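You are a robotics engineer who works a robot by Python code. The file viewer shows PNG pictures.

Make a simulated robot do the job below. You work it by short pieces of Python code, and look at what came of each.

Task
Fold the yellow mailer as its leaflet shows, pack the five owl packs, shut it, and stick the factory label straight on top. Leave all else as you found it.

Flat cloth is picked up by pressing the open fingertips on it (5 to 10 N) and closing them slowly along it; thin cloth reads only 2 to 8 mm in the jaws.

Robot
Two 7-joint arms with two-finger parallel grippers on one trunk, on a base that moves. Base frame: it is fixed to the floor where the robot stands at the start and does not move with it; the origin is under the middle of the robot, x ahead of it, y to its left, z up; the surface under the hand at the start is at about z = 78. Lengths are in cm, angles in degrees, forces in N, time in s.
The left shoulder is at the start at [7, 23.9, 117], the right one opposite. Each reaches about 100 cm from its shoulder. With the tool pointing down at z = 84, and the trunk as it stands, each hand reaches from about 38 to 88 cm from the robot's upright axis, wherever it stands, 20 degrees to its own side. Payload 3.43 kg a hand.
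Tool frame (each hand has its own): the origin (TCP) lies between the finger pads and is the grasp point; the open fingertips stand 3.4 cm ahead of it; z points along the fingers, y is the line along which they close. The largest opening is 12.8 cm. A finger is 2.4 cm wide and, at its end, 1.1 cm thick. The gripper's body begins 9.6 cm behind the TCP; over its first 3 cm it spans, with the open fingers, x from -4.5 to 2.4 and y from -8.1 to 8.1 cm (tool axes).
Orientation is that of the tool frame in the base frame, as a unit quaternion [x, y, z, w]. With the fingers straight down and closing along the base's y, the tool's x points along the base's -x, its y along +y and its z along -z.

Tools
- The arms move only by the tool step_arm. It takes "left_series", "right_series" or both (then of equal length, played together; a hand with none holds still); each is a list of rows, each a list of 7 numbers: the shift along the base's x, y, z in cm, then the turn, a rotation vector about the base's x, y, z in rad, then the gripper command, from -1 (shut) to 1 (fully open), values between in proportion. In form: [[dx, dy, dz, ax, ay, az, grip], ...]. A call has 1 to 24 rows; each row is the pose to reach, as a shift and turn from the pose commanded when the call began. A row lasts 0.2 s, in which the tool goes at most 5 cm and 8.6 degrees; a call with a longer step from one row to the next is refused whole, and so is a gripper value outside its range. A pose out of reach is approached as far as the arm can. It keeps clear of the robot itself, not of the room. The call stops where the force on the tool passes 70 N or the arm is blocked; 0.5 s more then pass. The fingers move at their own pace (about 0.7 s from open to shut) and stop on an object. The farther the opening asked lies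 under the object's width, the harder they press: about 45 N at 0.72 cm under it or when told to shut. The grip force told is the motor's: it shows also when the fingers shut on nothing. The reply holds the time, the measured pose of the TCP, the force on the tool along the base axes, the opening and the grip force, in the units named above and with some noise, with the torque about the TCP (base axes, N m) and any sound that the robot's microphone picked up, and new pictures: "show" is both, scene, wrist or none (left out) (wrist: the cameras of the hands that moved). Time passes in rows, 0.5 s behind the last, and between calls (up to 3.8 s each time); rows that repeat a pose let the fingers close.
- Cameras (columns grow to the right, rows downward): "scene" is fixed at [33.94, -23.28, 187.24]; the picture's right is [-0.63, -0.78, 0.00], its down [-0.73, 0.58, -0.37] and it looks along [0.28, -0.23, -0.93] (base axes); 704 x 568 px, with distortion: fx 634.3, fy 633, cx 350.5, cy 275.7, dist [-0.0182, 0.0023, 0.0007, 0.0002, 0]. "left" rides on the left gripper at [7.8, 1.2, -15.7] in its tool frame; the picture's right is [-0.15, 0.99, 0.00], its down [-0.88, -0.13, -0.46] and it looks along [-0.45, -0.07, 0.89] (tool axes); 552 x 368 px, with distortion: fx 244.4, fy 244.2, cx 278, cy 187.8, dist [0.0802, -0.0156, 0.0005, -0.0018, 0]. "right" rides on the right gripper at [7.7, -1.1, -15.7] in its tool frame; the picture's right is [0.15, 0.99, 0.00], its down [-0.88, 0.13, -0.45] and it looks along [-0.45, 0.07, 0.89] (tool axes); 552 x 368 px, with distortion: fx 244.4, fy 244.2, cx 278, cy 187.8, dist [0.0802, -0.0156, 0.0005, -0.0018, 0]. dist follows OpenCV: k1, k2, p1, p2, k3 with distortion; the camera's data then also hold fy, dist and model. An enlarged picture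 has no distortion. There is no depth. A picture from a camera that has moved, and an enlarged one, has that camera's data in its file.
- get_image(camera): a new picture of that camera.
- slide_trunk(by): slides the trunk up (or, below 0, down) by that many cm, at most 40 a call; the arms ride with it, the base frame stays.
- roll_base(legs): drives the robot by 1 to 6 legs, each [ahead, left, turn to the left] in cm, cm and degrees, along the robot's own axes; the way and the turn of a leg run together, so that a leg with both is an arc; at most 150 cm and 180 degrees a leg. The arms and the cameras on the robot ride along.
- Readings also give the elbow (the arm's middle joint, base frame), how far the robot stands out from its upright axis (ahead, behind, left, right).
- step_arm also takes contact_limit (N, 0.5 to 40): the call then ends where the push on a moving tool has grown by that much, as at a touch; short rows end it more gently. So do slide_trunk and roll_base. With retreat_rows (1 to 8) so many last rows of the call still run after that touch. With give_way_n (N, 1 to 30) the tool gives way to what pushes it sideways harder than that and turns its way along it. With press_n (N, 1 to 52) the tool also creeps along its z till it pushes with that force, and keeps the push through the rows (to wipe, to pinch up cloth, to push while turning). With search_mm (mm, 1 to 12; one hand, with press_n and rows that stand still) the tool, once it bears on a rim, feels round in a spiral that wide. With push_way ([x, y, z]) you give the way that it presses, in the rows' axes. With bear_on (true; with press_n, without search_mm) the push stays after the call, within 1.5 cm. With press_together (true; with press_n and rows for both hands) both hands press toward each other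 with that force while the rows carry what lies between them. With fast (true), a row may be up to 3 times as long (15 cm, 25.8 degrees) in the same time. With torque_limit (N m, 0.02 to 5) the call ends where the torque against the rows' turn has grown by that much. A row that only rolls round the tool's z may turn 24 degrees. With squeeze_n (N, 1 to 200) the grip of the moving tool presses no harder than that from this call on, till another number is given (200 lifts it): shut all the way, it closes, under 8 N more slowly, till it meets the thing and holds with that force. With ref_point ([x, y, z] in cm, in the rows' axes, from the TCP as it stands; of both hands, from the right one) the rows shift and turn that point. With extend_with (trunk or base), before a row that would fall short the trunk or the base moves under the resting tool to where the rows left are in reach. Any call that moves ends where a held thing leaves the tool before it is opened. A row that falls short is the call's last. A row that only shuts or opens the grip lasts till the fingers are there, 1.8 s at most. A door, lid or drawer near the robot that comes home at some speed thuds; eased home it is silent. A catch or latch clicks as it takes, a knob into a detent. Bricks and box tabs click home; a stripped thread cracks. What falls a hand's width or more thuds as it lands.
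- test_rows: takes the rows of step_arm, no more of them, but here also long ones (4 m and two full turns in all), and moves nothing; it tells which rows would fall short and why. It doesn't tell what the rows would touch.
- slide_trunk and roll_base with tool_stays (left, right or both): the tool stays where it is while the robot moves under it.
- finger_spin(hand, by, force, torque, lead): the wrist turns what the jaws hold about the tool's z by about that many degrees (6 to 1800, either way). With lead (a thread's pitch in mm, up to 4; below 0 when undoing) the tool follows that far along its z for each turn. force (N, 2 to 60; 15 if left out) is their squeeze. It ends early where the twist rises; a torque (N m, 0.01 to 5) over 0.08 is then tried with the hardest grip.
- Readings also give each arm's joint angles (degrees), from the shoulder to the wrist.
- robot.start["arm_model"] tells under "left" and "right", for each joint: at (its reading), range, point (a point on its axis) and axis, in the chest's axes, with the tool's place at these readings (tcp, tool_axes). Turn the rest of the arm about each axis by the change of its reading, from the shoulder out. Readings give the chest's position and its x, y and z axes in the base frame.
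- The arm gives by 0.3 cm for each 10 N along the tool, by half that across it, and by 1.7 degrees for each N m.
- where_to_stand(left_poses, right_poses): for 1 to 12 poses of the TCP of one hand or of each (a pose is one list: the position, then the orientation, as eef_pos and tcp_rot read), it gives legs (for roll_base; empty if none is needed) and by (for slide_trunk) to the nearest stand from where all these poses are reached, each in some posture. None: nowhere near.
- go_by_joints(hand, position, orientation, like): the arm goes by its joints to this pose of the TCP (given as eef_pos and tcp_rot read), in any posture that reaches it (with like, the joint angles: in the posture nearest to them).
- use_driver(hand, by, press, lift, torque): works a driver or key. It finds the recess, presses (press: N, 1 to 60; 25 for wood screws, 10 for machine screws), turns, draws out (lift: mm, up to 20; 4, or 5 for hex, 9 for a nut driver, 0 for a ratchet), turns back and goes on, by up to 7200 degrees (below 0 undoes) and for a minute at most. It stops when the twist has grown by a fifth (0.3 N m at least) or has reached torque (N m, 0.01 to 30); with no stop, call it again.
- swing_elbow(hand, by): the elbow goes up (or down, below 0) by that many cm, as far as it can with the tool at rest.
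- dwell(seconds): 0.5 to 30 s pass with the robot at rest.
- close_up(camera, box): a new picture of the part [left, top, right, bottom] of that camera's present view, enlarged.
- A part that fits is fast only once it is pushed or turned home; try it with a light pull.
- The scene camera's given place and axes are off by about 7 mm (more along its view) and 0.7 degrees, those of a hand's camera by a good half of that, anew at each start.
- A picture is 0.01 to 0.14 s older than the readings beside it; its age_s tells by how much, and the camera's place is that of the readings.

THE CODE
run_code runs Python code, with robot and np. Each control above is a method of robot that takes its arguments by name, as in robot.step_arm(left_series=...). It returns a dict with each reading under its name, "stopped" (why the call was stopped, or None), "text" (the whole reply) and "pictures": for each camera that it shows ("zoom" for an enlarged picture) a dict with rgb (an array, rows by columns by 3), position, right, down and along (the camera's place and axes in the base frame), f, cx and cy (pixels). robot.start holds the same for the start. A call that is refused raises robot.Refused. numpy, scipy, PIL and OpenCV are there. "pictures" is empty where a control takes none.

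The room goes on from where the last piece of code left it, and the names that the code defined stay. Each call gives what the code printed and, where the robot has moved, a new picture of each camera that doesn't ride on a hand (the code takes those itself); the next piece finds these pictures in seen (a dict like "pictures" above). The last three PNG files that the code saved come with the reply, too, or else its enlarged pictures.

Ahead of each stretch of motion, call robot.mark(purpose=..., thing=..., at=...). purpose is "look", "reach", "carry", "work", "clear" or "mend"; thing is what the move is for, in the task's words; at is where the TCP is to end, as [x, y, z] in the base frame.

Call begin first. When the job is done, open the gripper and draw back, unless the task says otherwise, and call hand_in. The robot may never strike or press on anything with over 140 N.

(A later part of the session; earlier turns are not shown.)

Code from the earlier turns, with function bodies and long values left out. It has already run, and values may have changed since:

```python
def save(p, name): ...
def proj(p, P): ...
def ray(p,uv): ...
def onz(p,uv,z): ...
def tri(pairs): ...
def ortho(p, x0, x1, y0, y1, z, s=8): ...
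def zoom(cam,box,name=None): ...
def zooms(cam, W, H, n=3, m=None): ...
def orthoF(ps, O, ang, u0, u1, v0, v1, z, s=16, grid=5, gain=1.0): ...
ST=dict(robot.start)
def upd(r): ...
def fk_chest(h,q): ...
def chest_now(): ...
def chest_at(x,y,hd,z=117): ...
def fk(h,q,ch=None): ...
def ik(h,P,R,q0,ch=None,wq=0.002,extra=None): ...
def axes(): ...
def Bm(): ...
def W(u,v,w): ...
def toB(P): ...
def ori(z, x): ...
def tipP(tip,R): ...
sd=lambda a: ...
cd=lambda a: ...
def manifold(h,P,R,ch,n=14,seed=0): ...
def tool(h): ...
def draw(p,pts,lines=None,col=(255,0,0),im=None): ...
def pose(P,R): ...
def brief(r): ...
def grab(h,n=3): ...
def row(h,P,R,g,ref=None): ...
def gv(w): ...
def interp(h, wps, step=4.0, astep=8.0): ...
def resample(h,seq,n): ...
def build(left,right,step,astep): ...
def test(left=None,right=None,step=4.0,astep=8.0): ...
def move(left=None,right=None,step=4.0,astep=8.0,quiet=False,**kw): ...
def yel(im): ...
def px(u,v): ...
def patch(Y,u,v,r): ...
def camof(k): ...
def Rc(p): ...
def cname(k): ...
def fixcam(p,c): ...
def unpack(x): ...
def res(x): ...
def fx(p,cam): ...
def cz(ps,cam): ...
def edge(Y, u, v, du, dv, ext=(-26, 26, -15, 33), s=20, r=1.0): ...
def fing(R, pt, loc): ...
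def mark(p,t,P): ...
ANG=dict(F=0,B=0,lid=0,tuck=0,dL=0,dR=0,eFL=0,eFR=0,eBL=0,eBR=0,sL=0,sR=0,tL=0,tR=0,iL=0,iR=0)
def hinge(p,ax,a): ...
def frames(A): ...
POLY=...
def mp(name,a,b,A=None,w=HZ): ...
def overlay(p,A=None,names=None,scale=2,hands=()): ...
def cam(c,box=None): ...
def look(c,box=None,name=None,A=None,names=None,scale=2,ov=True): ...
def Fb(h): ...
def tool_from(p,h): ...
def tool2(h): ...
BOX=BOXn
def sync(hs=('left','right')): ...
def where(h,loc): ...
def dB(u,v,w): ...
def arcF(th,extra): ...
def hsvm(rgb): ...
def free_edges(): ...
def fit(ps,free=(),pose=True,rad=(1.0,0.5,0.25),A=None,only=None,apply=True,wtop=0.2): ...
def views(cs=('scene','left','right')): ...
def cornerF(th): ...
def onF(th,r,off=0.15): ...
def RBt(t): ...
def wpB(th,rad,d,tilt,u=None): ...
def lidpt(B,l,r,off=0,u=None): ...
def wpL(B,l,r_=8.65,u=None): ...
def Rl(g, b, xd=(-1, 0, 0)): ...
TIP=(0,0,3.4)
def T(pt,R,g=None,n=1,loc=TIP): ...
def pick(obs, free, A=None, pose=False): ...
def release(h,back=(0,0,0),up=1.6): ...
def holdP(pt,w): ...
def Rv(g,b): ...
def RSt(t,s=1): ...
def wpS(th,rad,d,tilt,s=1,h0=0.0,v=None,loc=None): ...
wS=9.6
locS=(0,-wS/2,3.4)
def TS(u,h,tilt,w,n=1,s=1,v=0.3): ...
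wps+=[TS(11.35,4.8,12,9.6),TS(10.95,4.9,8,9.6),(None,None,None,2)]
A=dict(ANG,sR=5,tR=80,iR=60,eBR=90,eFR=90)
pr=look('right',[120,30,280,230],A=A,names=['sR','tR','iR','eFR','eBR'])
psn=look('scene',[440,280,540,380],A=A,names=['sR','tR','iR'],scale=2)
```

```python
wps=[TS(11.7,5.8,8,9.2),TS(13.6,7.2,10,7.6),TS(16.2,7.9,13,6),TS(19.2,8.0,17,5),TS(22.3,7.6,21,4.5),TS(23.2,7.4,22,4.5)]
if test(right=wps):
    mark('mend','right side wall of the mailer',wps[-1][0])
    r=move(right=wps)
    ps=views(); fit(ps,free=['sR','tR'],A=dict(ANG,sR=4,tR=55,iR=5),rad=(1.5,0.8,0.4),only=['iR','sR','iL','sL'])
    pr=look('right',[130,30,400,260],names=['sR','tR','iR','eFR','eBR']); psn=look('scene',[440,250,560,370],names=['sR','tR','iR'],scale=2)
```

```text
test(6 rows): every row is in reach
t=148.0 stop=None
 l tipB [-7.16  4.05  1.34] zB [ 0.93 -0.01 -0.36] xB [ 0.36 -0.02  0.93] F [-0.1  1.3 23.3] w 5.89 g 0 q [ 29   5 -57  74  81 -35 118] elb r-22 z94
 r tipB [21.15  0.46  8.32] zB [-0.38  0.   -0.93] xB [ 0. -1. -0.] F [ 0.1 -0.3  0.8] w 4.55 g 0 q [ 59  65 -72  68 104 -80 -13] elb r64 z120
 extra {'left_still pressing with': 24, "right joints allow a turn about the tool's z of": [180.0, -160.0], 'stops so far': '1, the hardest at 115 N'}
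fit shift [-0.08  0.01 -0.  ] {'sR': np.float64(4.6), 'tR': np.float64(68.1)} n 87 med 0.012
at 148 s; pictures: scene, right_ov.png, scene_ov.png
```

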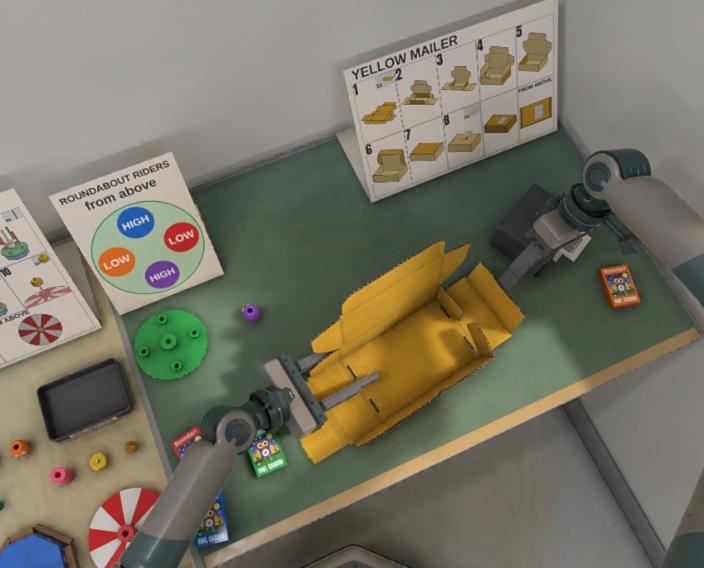

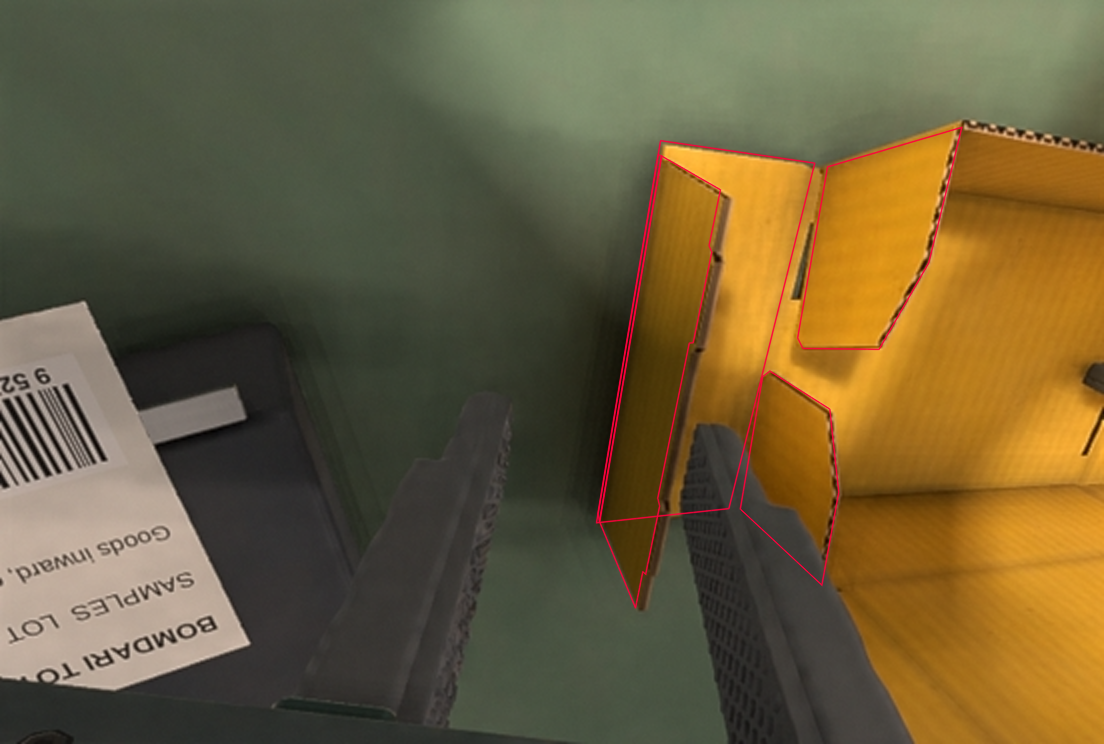

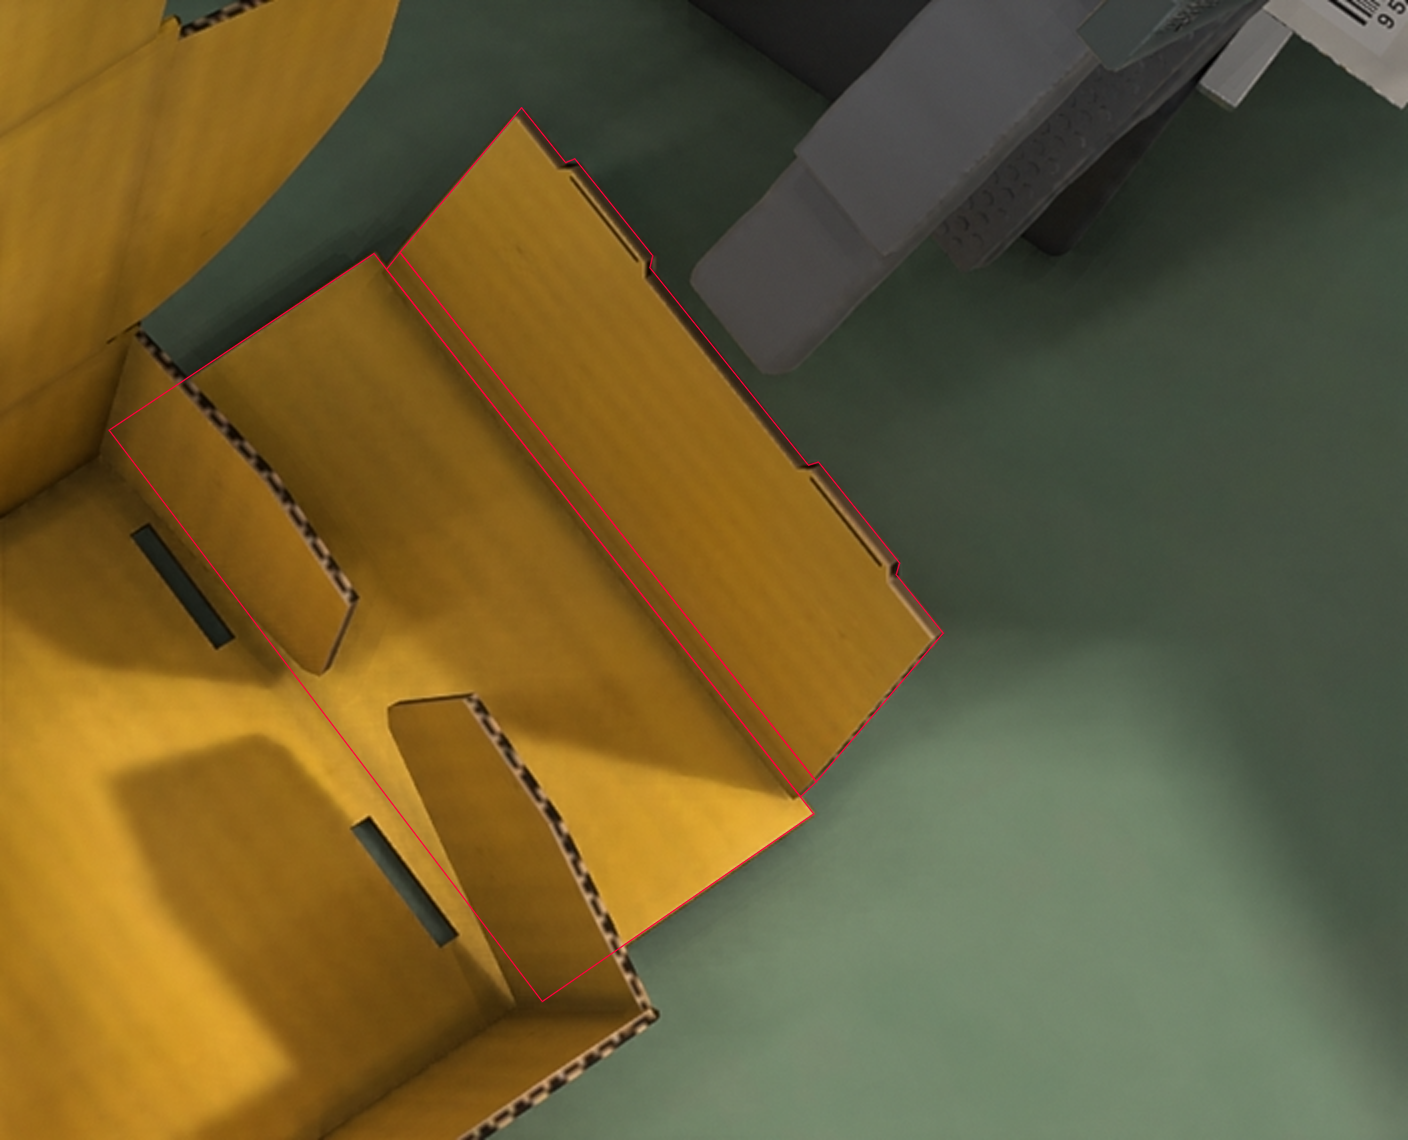

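```python
ANG.update(sR=4.6,tR=70,iR=4.5)
def pin(al,psi,r_=2.0,g=-1,n=1,s=1,v=0.3,off=0):
    R=RSt(90-psi,s); pt=(s*(10.85+6.35*cd(al)+r_*cd(psi)+off*sd(psi)),v,0.15+6.35*sd(al)+r_*sd(psi)-off*cd(psi))
    return (fing(R,pt,TIP),R,g,n)
app=[pin(4.6,76,8.3,gv(4.5),off=0.3),pin(4.6,79,5,gv(3.5)),pin(4.6,79,2.0,gv(1.2),2,off=0.05)]
lift=[pin(a,p,off=0.05) for a,p in ((10,80),(18,82),(26,84),(35,87),(45,91),(55,96),(65,102),(75,108),(84,113),(90,116))]+[(None,None,None,2)]
if test(right=app+lift):
    mark('reach','right inner wall of the mailer',app[-1][0])
    r=move(right=app,quiet=True)
    r=move(right=[(None,None,-1,1)],squeeze_n=20)
    mark('work','right side wall of the mailer',lift[-2][0])
    r=move(right=lift,contact_limit=18)
    A=dict(ANG,sR=90,tR=26,iR=0,eBR=90,eFR=90)
    look('left',[170,0,420,166],A=A); look('right',A=A)
```

```text
test(16 rows): every row is in reach
t=150.5 stop=None
 l tipB [-7.08  4.03  1.34] zB [ 0.93 -0.01 -0.36] xB [ 0.36 -0.02  0.93] F [ 0.5  2.5 23.1] w 5.89 g 1 q [ 29   5 -57  74  81 -35 118] elb r-22 z94
 r tipB [17.46  0.43  2.74] zB [-0.2   0.   -0.98] xB [-0. -1. -0.] F [-3.5 -0.4  0.3] w 0.25 g 20 q [ 57  64 -78  80  91 -70   2] elb r64 z119
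 extra {'left_mean force': [1.56, -0.5, 23.35], 'left_still pressing with': 24, 'right_mean force': [0.19, 2.24, -0.03], "right joints allow a turn about the tool's z of": [170.0, -170.0], 'stops so far': '1, the hardest at 115 N'}
t=155.9 stop=None
 l tipB [-7.05  4.04  1.38] zB [ 0.93 -0.01 -0.36] xB [ 0.36 -0.02  0.93] F [-0.9  1.2 24.4] w 5.89 g 1 q [ 29   5 -57  74  82 -35 118] elb r-22 z93
 r tipB [10.09  0.22  8.3 ] zB [ 0.43 -0.   -0.9 ] xB [-0. -1.  0.] F [ 2.3  1.5 -3. ] w 0.22 g 20 q [ 65  54 -87 109  53 -97  48] elb r60 z119
 extra {'left_mean force': [1.12, -0.18, 24.57], 'left_still pressing with': 24, 'right_mean force': [0.26, -2.79, -3.03], "right joints allow a turn about the tool's z of": [140.0, -230.0], 'stops so far': '1, the hardest at 115 N'}
at 156 s; pictures: scene, left_ov.png, right_ov.png
```

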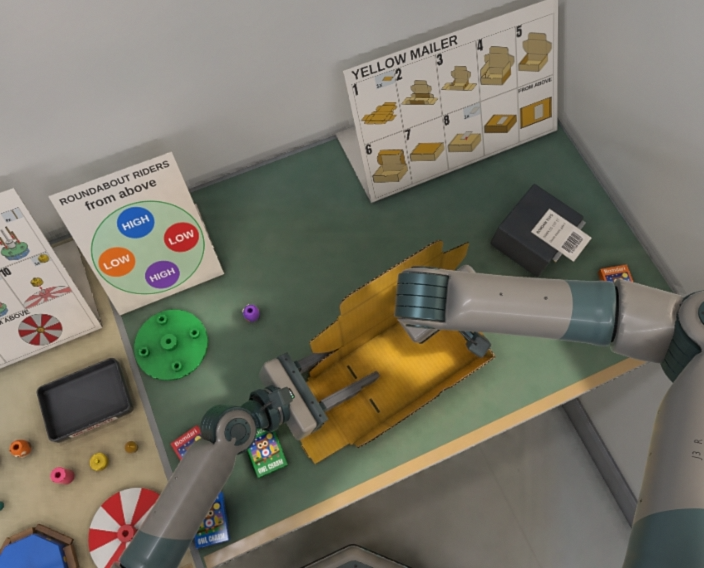

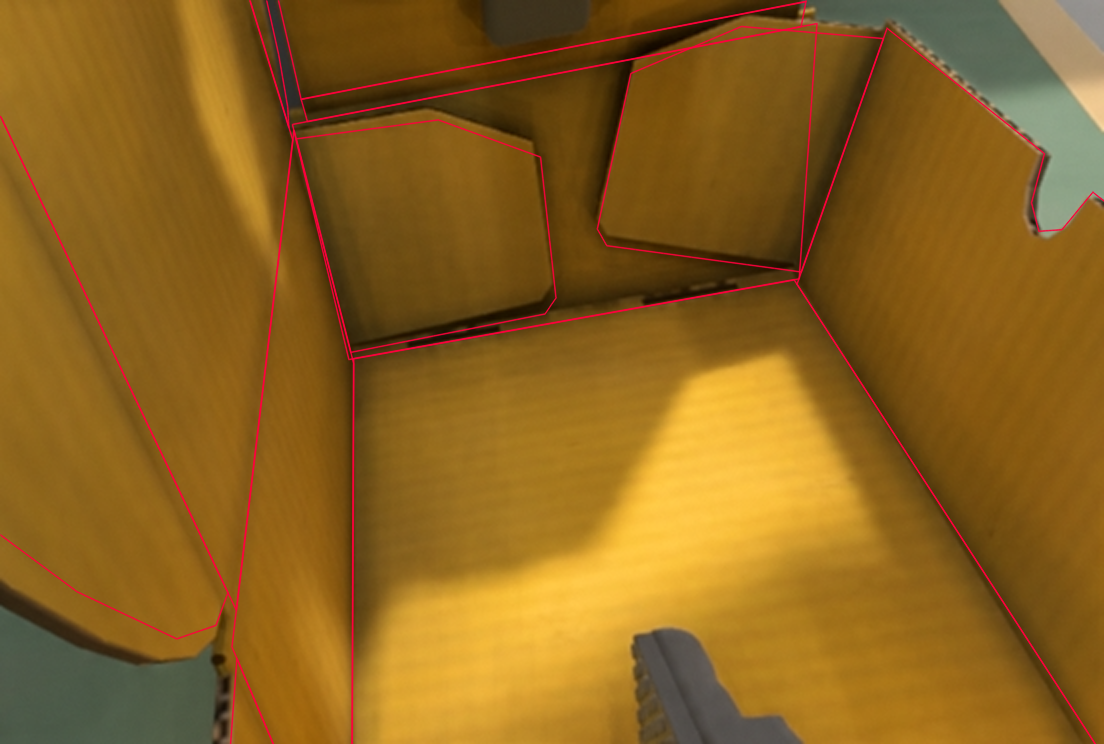

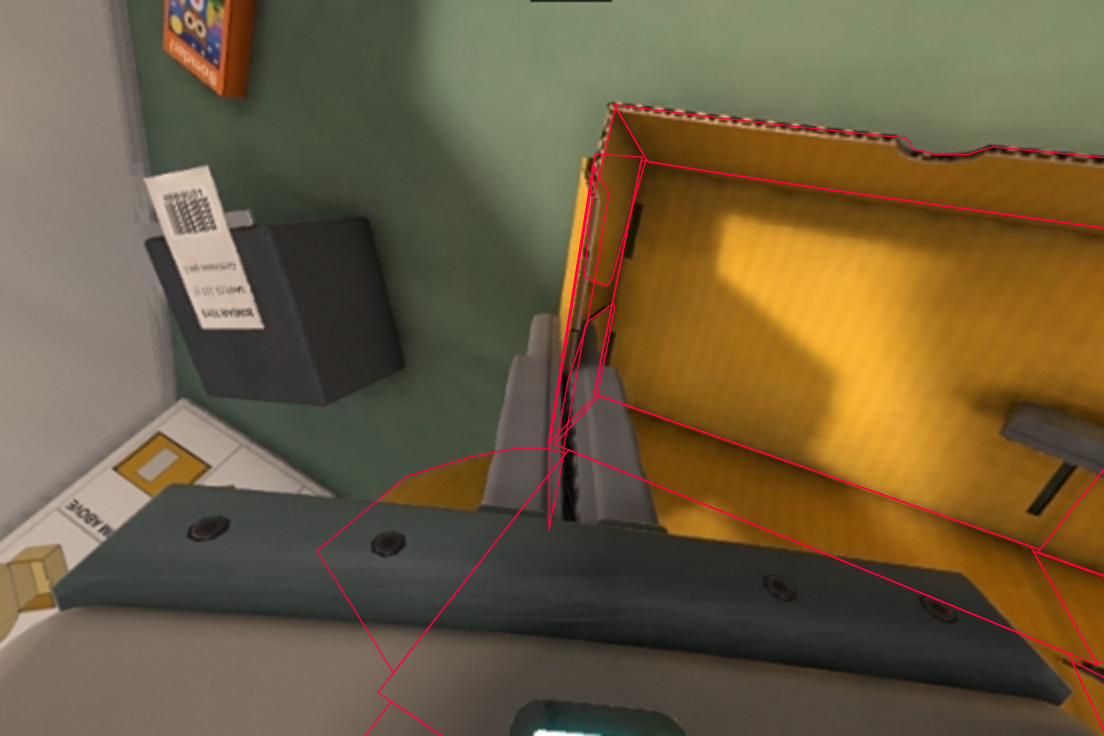

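```python
wps=[TS(10.5,8.3,-22,1.6),TS(11.8,8.4,-15,4),TS(13.8,8.0,-7,6.5),TS(16,7.0,1,8.5),TS(17.8,5.4,9,9.6),TS(18.0,3.4,16,9.6),TS(16.9,2.5,16,9.6)]
if test(right=wps):
    mark('reach','right side wall of the mailer',wps[-1][0])
    r=move(right=wps,squeeze_n=200)
    ps=views(); fit(ps,free=['sR','tR'],A=dict(ANG,sR=45,tR=65,iR=4),rad=(1.5,0.8,0.4),only=['iR','sR','iL','sL'])
    pr=look('right',[130,30,400,260],names=['sR','tR','iR','eFR','eBR']); look('left',[170,0,420,166])
```

```text
test(7 rows): every row is in reach
t=158.0 stop=None
 l tipB [-7.06  4.03  1.34] zB [ 0.93 -0.02 -0.36] xB [ 0.36 -0.02  0.93] F [ 0.4  2.6 24. ] w 5.91 g 0 q [ 29   5 -57  74  81 -35 118] elb r-22 z93
 r tipB [12.3   0.29  3.8 ] zB [-0.28 -0.   -0.96] xB [ 0. -1.  0.] F [0.3 0.3 0.3] w 9.59 g 0 q [ 58  64 -78  86  94 -69   7] elb r64 z119
 extra {'left_still pressing with': 24, "right joints allow a turn about the tool's z of": [160.0, -170.0], 'stops so far': '1, the hardest at 115 N'}
fit shift [-0.29 -0.   -0.17] {'sR': np.float64(37.6), 'tR': np.float64(61.1)} n 55 med 0.027
at 158 s; pictures: scene, right_ov.png, left_ov.png
```

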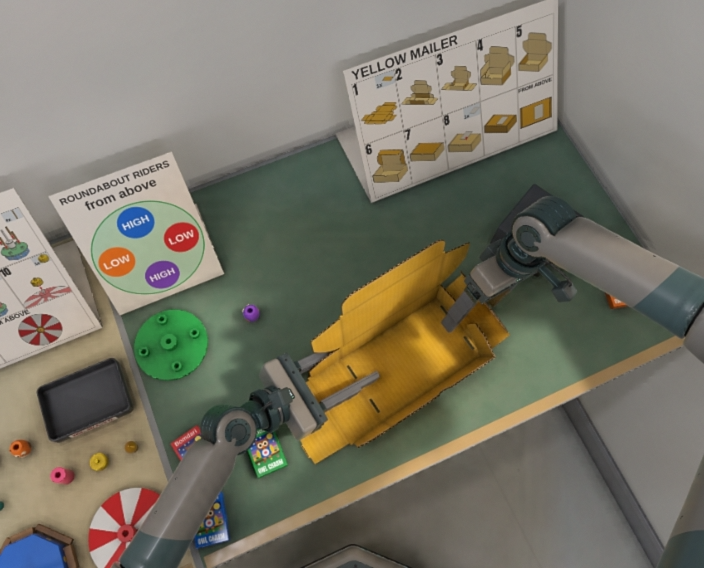

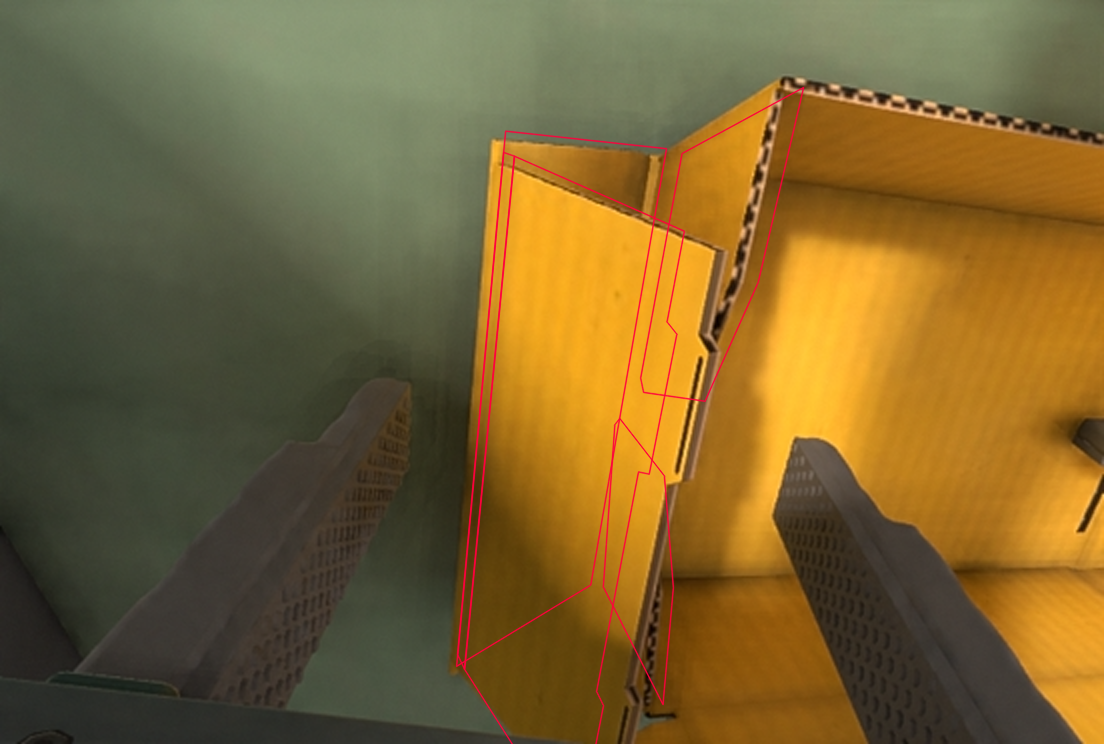

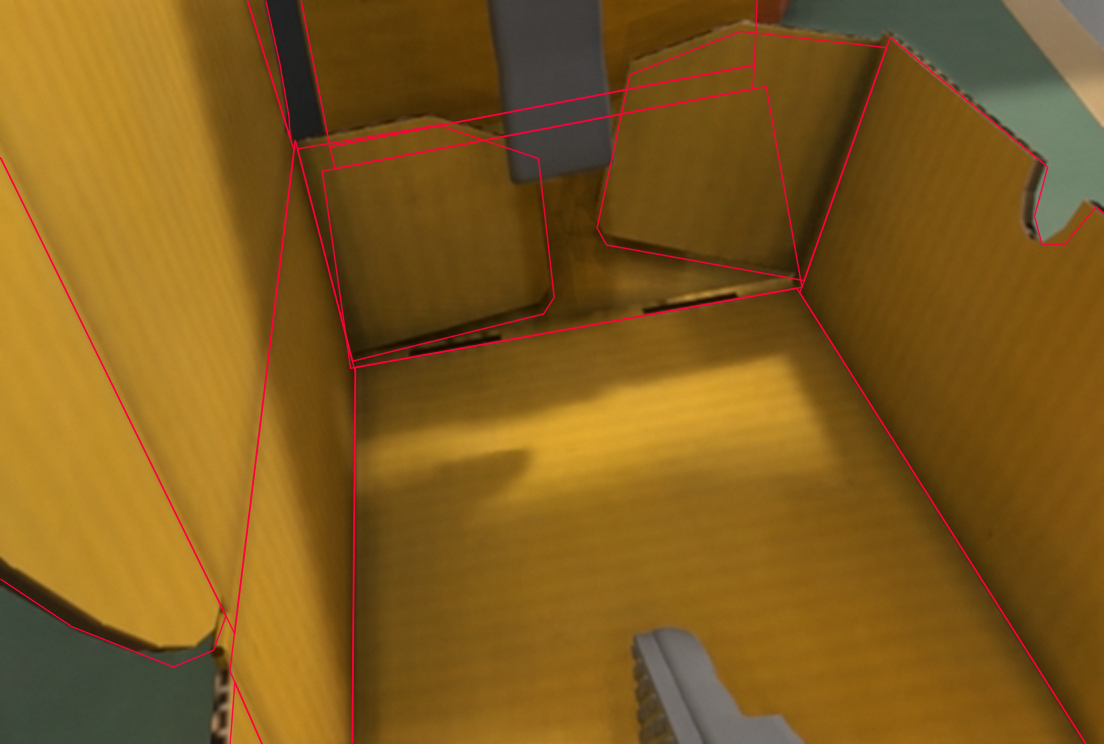

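```python
BOX['ang']+=0.17; BOX['O']=W(0.36,0.05,0)
wps=[]
for a,t in ((39,18),(48,21),(58,24),(68,28),(77,31)):
    wps.append(TS(10.85+6.5*cd(a)+0.1*sd(a)-1.6*sd(t),0.15+6.5*sd(a)-1.6*cd(t),t,9.6,2 if a==39 else 1))
wps+=[TS(11.5,5.2,36,9.6),TS(10.95,5.3,40,9.6),TS(10.95,5.3,40,6.2,3),(None,None,None,2)]
if test(right=wps):
    mark('work','right side wall of the mailer',wps[-2][0])
    r=move(right=wps); print(where('right',(0,-3.1,3.4)),where('right',(0,3.1,3.4)))
    A=dict(ANG,sR=90,tR=65,iR=5,eBR=90,eFR=90)
    look('left',[170,0,420,166],A=A); look('right',A=A)
```

```text
test(13 rows): every row is in reach
t=160.6 stop=None
 l tipB [-7.12  3.99  1.34] zB [ 0.93 -0.01 -0.36] xB [ 0.36 -0.02  0.93] F [ 1.1  2.2 23.7] w 5.89 g 0 q [ 29   5 -57  74  81 -35 118] elb r-22 z93
 r tipB [8.55 0.27 7.21] zB [-0.65  0.   -0.76] xB [-0. -1.  0.] F [0.9 0.7 0. ] w 6.21 g 0 q [ 52  63 -70  73 119 -76 -12] elb r64 z117
 extra {'left_mean force': [1.65, -1.18, 23.46], 'left_still pressing with': 24, 'right_mean force': [0.09, -0.93, 0.83], "right joints allow a turn about the tool's z of": [190.0, -160.0], 'stops so far': '1, the hardest at 115 N'}
[11.038  0.301  5.294] [6.308 0.312 9.302]
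at 161 s; pictures: scene, left_ov.png, right_ov.png
```

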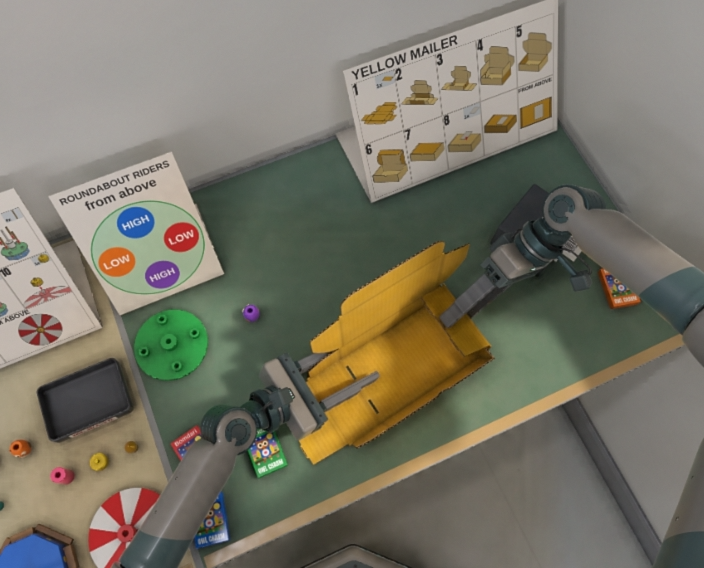

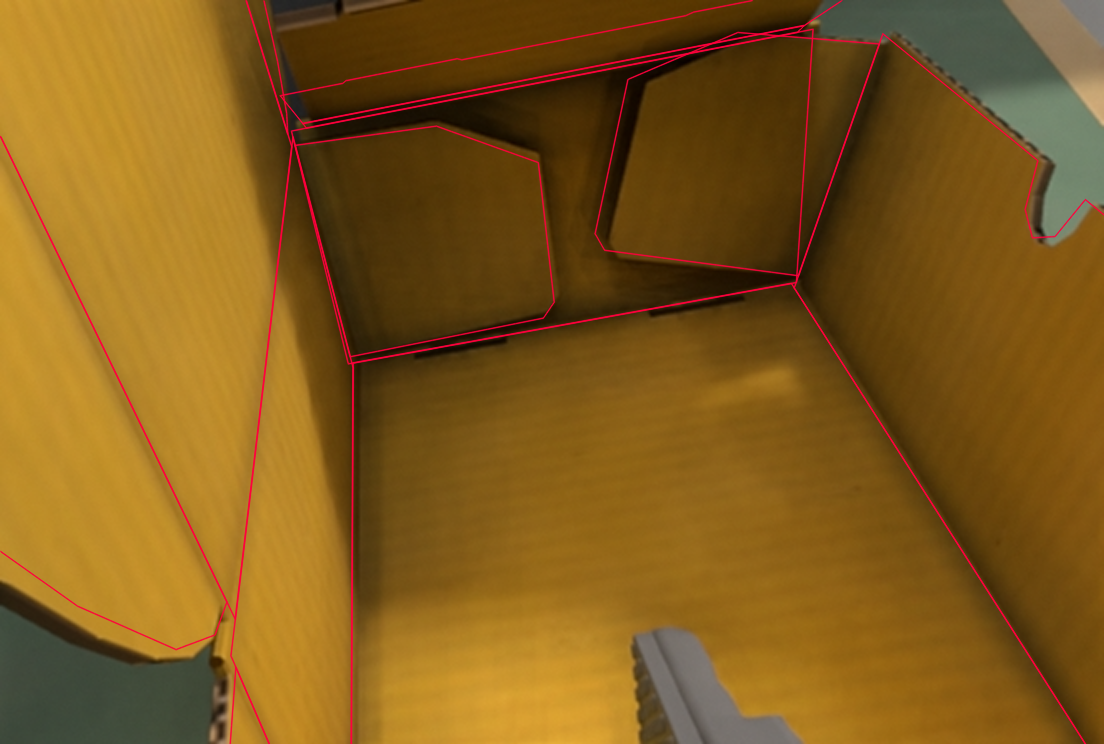

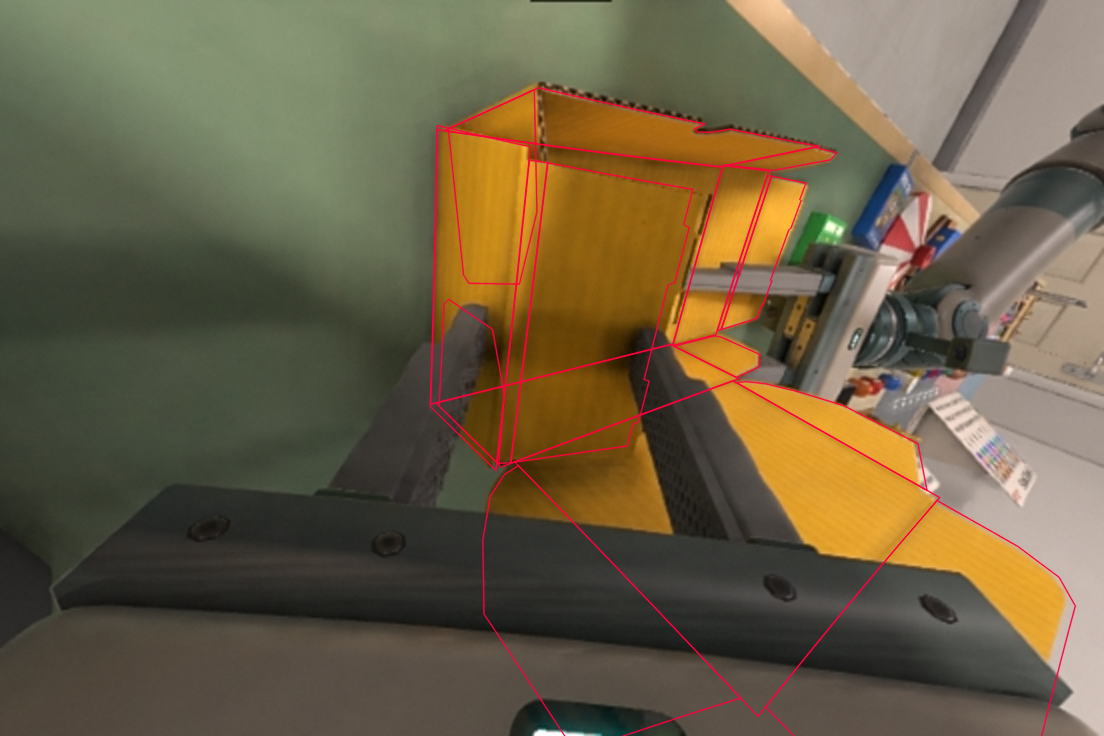

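```python
def T2(o,i,n=1,s=1,v=0.3):
    # o: outer pad tip edge (u,h); i: inner pad tip edge (u,h), both for the right side; s mirrors
    d=np.array(o,float)-np.array(i,float); w=np.linalg.norm(d); tilt=np.degrees(np.arctan2(-d[1],d[0]))
    return TS(o[0],o[1],tilt,w,n,s,v)
def inn(phi,r_=4.2,dh=0): return (10.2-r_*sd(phi)+0.15*cd(phi),6.5+dh+r_*cd(phi)+0.15*sd(phi))
wps=[T2((10.98,5.3),(6.2,8.4)),T2((11.0,5.3),(6.05,7.5)),T2((11.0,5.2),inn(90)),T2((11.0,4.7),inn(105)),T2((11.0,4.0),inn(120)),(None,None,None,2)]
if test(right=wps):
    mark('work','right inner wall of the mailer',wps[-2][0])
    r=move(right=wps,contact_limit=20); print(ST['right_gripper_width'])
    A=dict(ANG,sR=90,tR=90,iR=30,eBR=90,eFR=90)
    look('left',[220,0,500,186],A=A); look('right',[170,0,450,240],A=A)
```

```text
test(8 rows): every row is in reach
t=162.7 stop=stopped in row 7 (right hand): the force on the tool changed by as much as was asked; the commanded pose now lies on the row's line, as far along as the tool got
 l tipB [-7.13  3.99  1.34] zB [ 0.93 -0.02 -0.36] xB [ 0.36 -0.02  0.93] F [ 1.8  1.6 22.6] w 5.89 g 1 q [ 29   5 -57  74  81 -35 118] elb r-22 z93
 r tipB [8.38 0.6  6.08] zB [-0.2  -0.   -0.98] xB [ 0. -1. -0.] F [-0.1 -2.3  2.7] w 4.68 g 6 q [ 60  64 -79  95  86 -72  19] elb r64 z120
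 extra {'left_still pressing with': 24, "right joints allow a turn about the tool's z of": [150.0, -190.0], 'stops so far': '1, the hardest at 115 N', 'stopped in row 7 (right hand)': "the force on the tool changed by as much as was asked; the commanded pose now lies on the row's line, as far along as the tool got"}
4.68
at 163 s; pictures: scene, left_ov.png, right_ov.png
```

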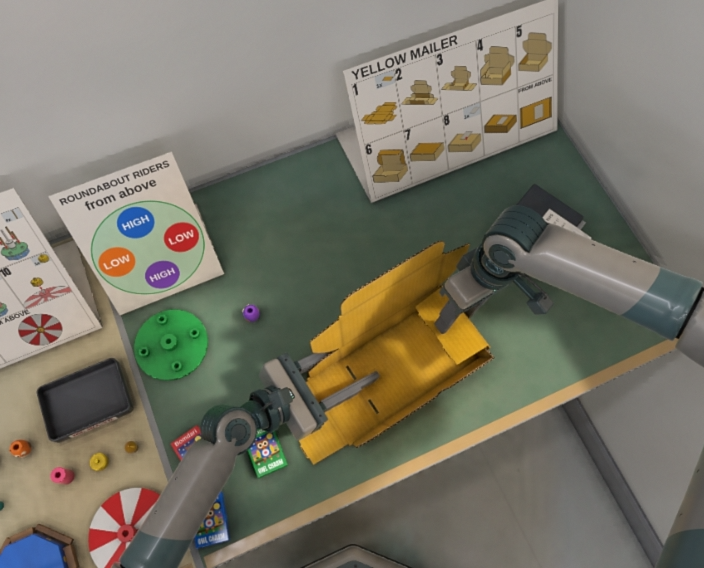

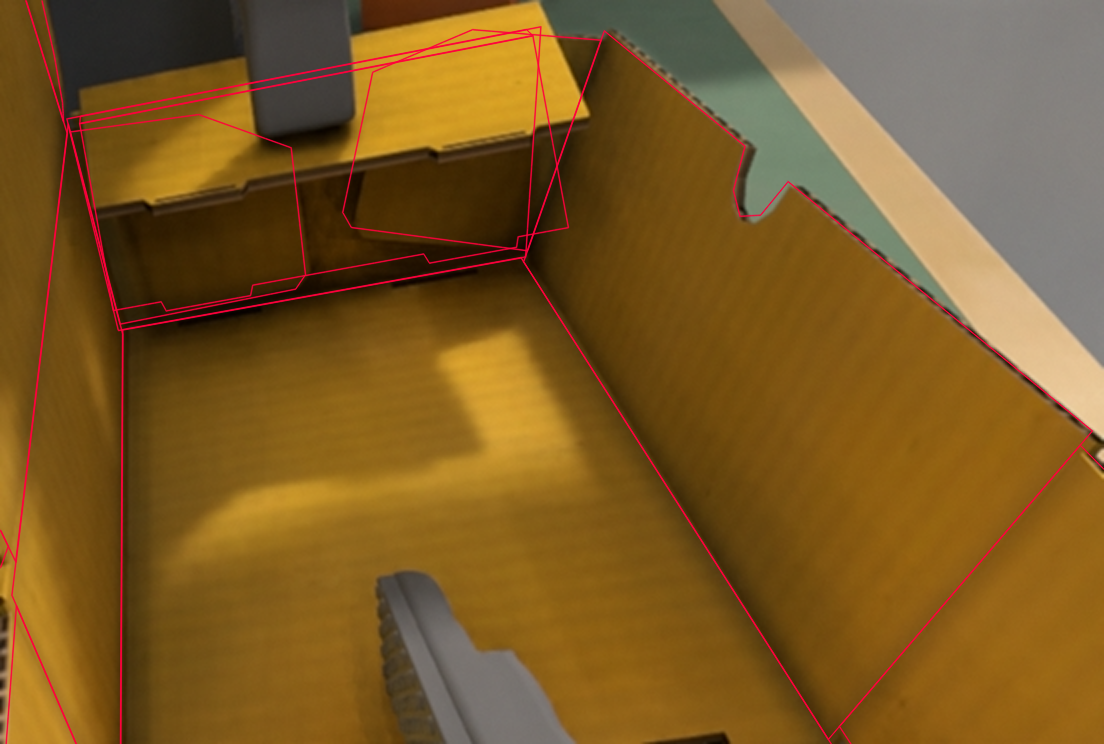

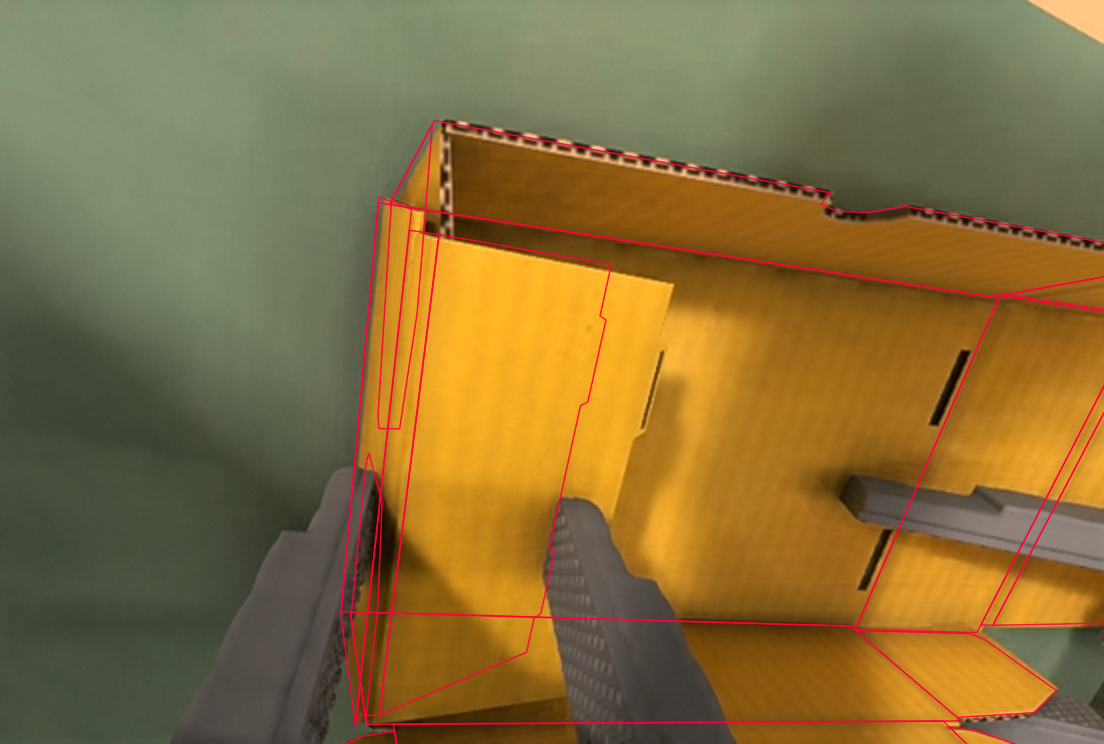

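```python
print(POLY)
ps=look('scene',None,'a.png',ov=False,scale=1.5)
pr=look('right',None,'b.png',ov=False,scale=2)
pl=look('left',None,'c.png',ov=False,scale=2)
print(proj(ps,np.array([W(0,0,3)])))
```

```text
{'base': [(-10.85, -6.65), (10.85, -6.65), (10.85, 6.65), (-10.85, 6.65)], 'F': [(-10.53, -6.65), (-10.53, -12.97), (-1.05, -12.97), (-0.7, -12.2), (0, -11.92), (0.7, -12.2), (1.05, -12.97), (10.53, -12.97), (10.53, -6.65)], 'B': [(-10.53, 6.65), (-10.53, 12.95), (10.53, 12.95), (10.53, 6.65)], 'lid': [(-9.75, 12.95), (-9.75, 25.9), (9.75, 25.9), (9.75, 12.95)], 'tuck': [(-9.27, 25.9), (-9.27, 29.3), (-8.6, 30.9), (-7, 31.6), (7, 31.6), (8.6, 30.9), (9.27, 29.3), (9.27, 25.9)], 'dL': [(-9.75, 13.25), (-10.7, 13.45), (-12, 14.3), (-13.5, 16.1), (-15.07, 18.7), (-15.07, 23.35), (-9.75, 25.3)], 'eBL': [(-10.53, 7.0), (-16.4, 7.0), (-16.77, 7.4), (-16.77, 11.15), (-14.25, 12.5), (-10.53, 12.75)], 'eFL': [(-10.53, -7.0), (-16.4, -7.0), (-16.77, -7.4), (-16.77, -11.15), (-14.25, -12.5), (-10.53, -12.75)], 'sL': [(-10.85, -6.8), (-17.2, -6.8), (-17.2, 6.8), (-10.85, 6.8)], 'tL': [(-17.2, -6.4), (-17.85, -6.4), (-17.85, 6.4), (-17.2, 6.4)], 'iL': [(-17.85, -6.4), (-23.95, -6.12), (-23.95, -4.8), (-24.25, -4.7), (-24.25, -2.4), (-23.95, -2.3), (-23.95, 2.3), (-24.25, 2.4), (-24.25, 4.7), (-23.95, 4.8), (-23.95, 6.12), (-17.85, 6.4)], 'dR': [(9.75, 13.25), (10.7, 13.45), (12, 14.3), (13.5, 16.1), (15.07, 18.7), (15.07, 23.35), (9.75, 25.3)], 'eBR': [(10.53, 7.0), (16.4, 7.0), (16.77, 7.4), (16.77, 11.15), (14.25, 12.5), (10.53, 12.75)], 'eFR': [(10.53, -7.0), (16.4, -7.0), (16.77, -7.4), (16.77, -11.15), (14.25, -12.5), (10.53, -12.75)], 'sR': [(10.85, -6.8), (17.2, -6.8), (17.2, 6.8), (10.85, 6.8)], 'tR': [(17.2, -6.4), (17.85, -6.4), (17.85, 6.4), (17.2, 6.4)], 'iR': [(17.85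, -6.4), (23.95, -6.12), (23.95, -4.8), (24.25, -4.7), (24.25, -2.4), (23.95, -2.3), (23.95, 2.3), (24.25, 2.4), (24.25, 4.7), (23.95, 4.8), (23.95, 6.12), (17.85, 6.4)]}
[[412.241 352.451]]
at 163 s; pictures: a.png, b.png, c.png
```

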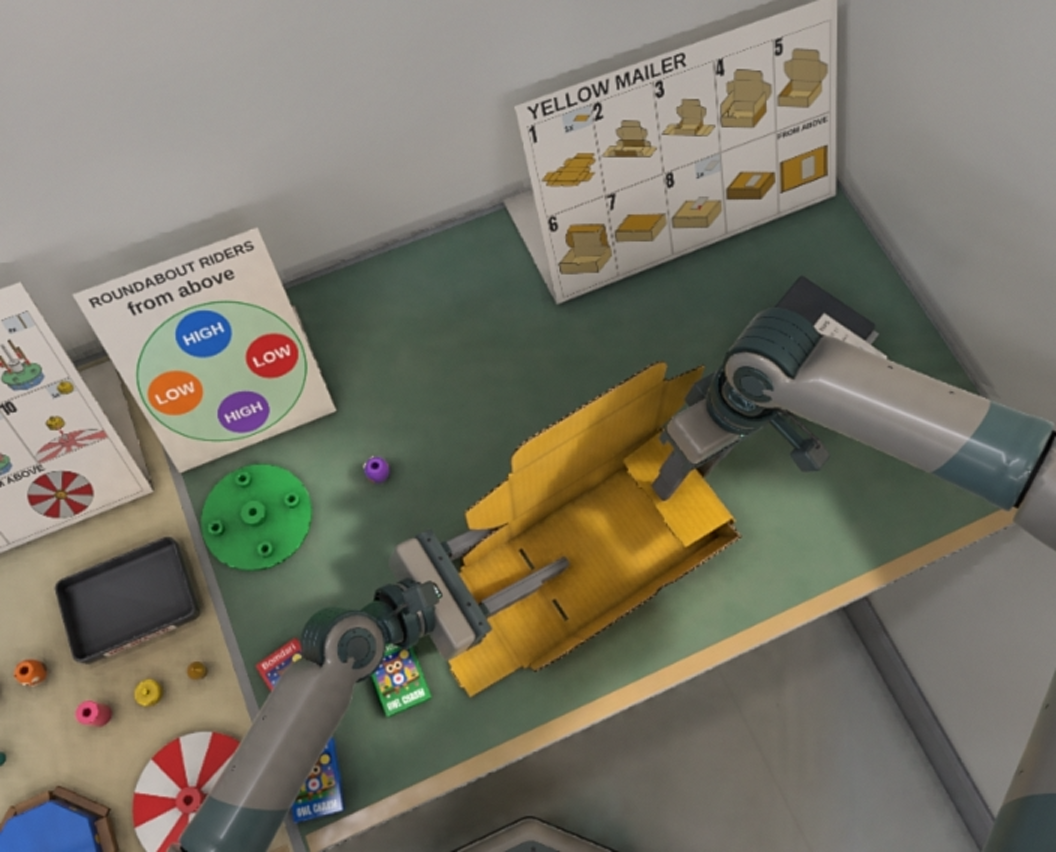

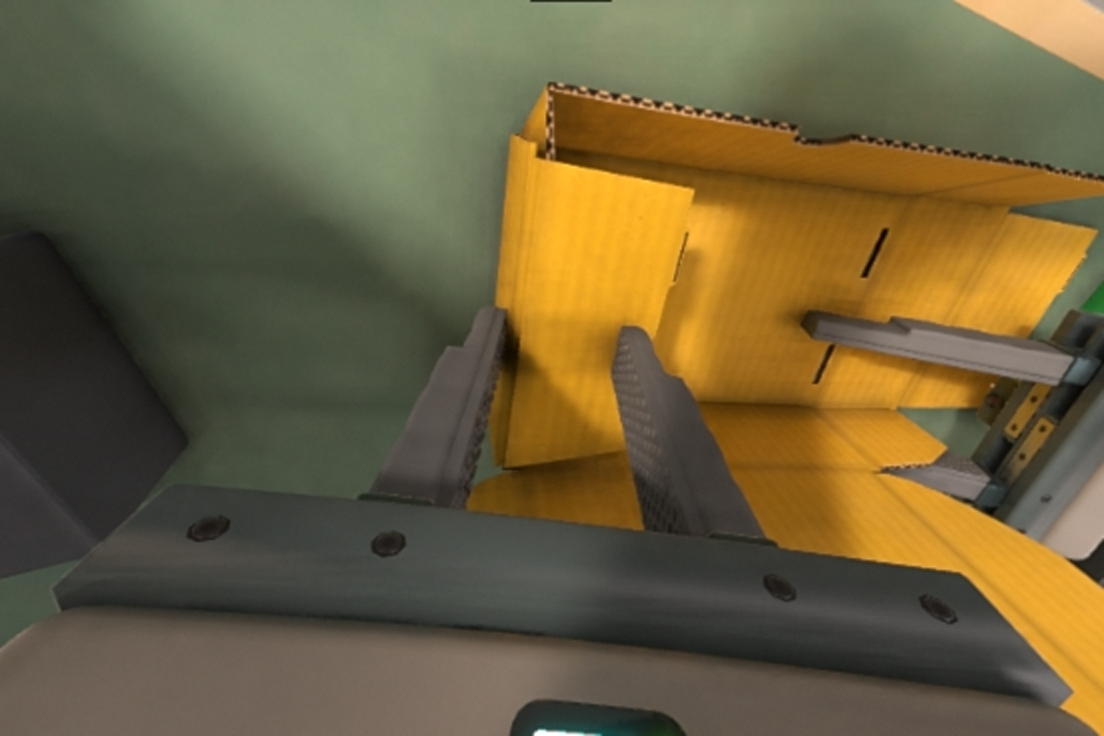

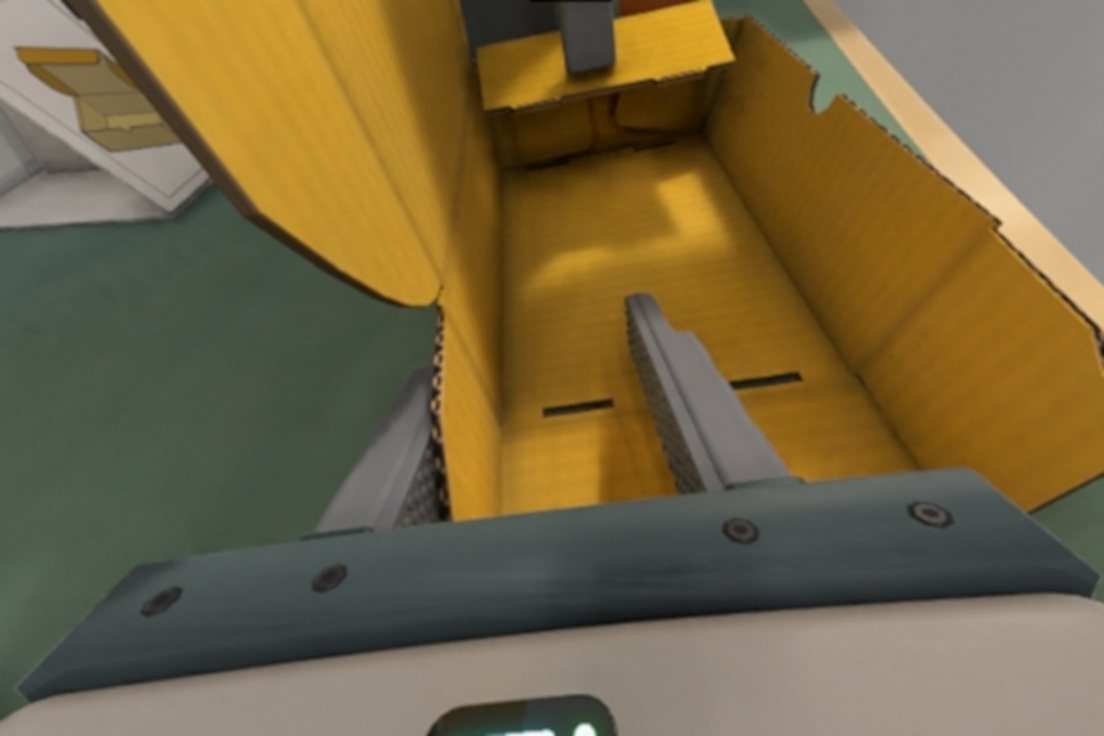

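```python
p1=look('left',[220,0,400,100],'a.png',ov=False,scale=1.5)
p2=look('right',[230,30,380,130],'b.png',ov=False,scale=1.5)
p3=look('scene',[410,280,510,380],'c.png',ov=False,scale=1.5)
r=upd(robot.dwell(seconds=0.5)); brief(r)
print(where('right',(0,-4.68/2,3.4)),where('right',(0,4.68/2,3.4)))
print(where('left',(0,-5.9/2,3.4)),where('left',(0,5.9/2,3.4)))
```

```text
t=163.4 stop=None
 l tipB [-7.13  3.99  1.34] zB [ 0.93 -0.01 -0.36] xB [ 0.36 -0.02  0.93] F [ 1.3  1.3 24.9] w 5.89 g 0 q [ 29   5 -57  74  82 -35 118] elb r-22 z93
 r tipB [8.38 0.61 6.07] zB [-0.2   0.   -0.98] xB [-0. -1.  0.] F [-0.5 -1.2  2.6] w 4.64 g 5 q [ 60  64 -79  95  86 -71  20] elb r64 z120
 extra {'left_mean force': [1.23, -0.91, 24.7], 'left_still pressing with': 24, 'right_mean force': [-1.16, 0.49, 2.68], 'stops so far': '1, the hardest at 115 N'}
[10.75   0.443  5.588] [6.16  0.447 6.5  ]
[-6.975  6.909  1.496] [-7.083  1.011  1.431]
at 163 s; pictures: scene, a.png, b.png, c.png
```

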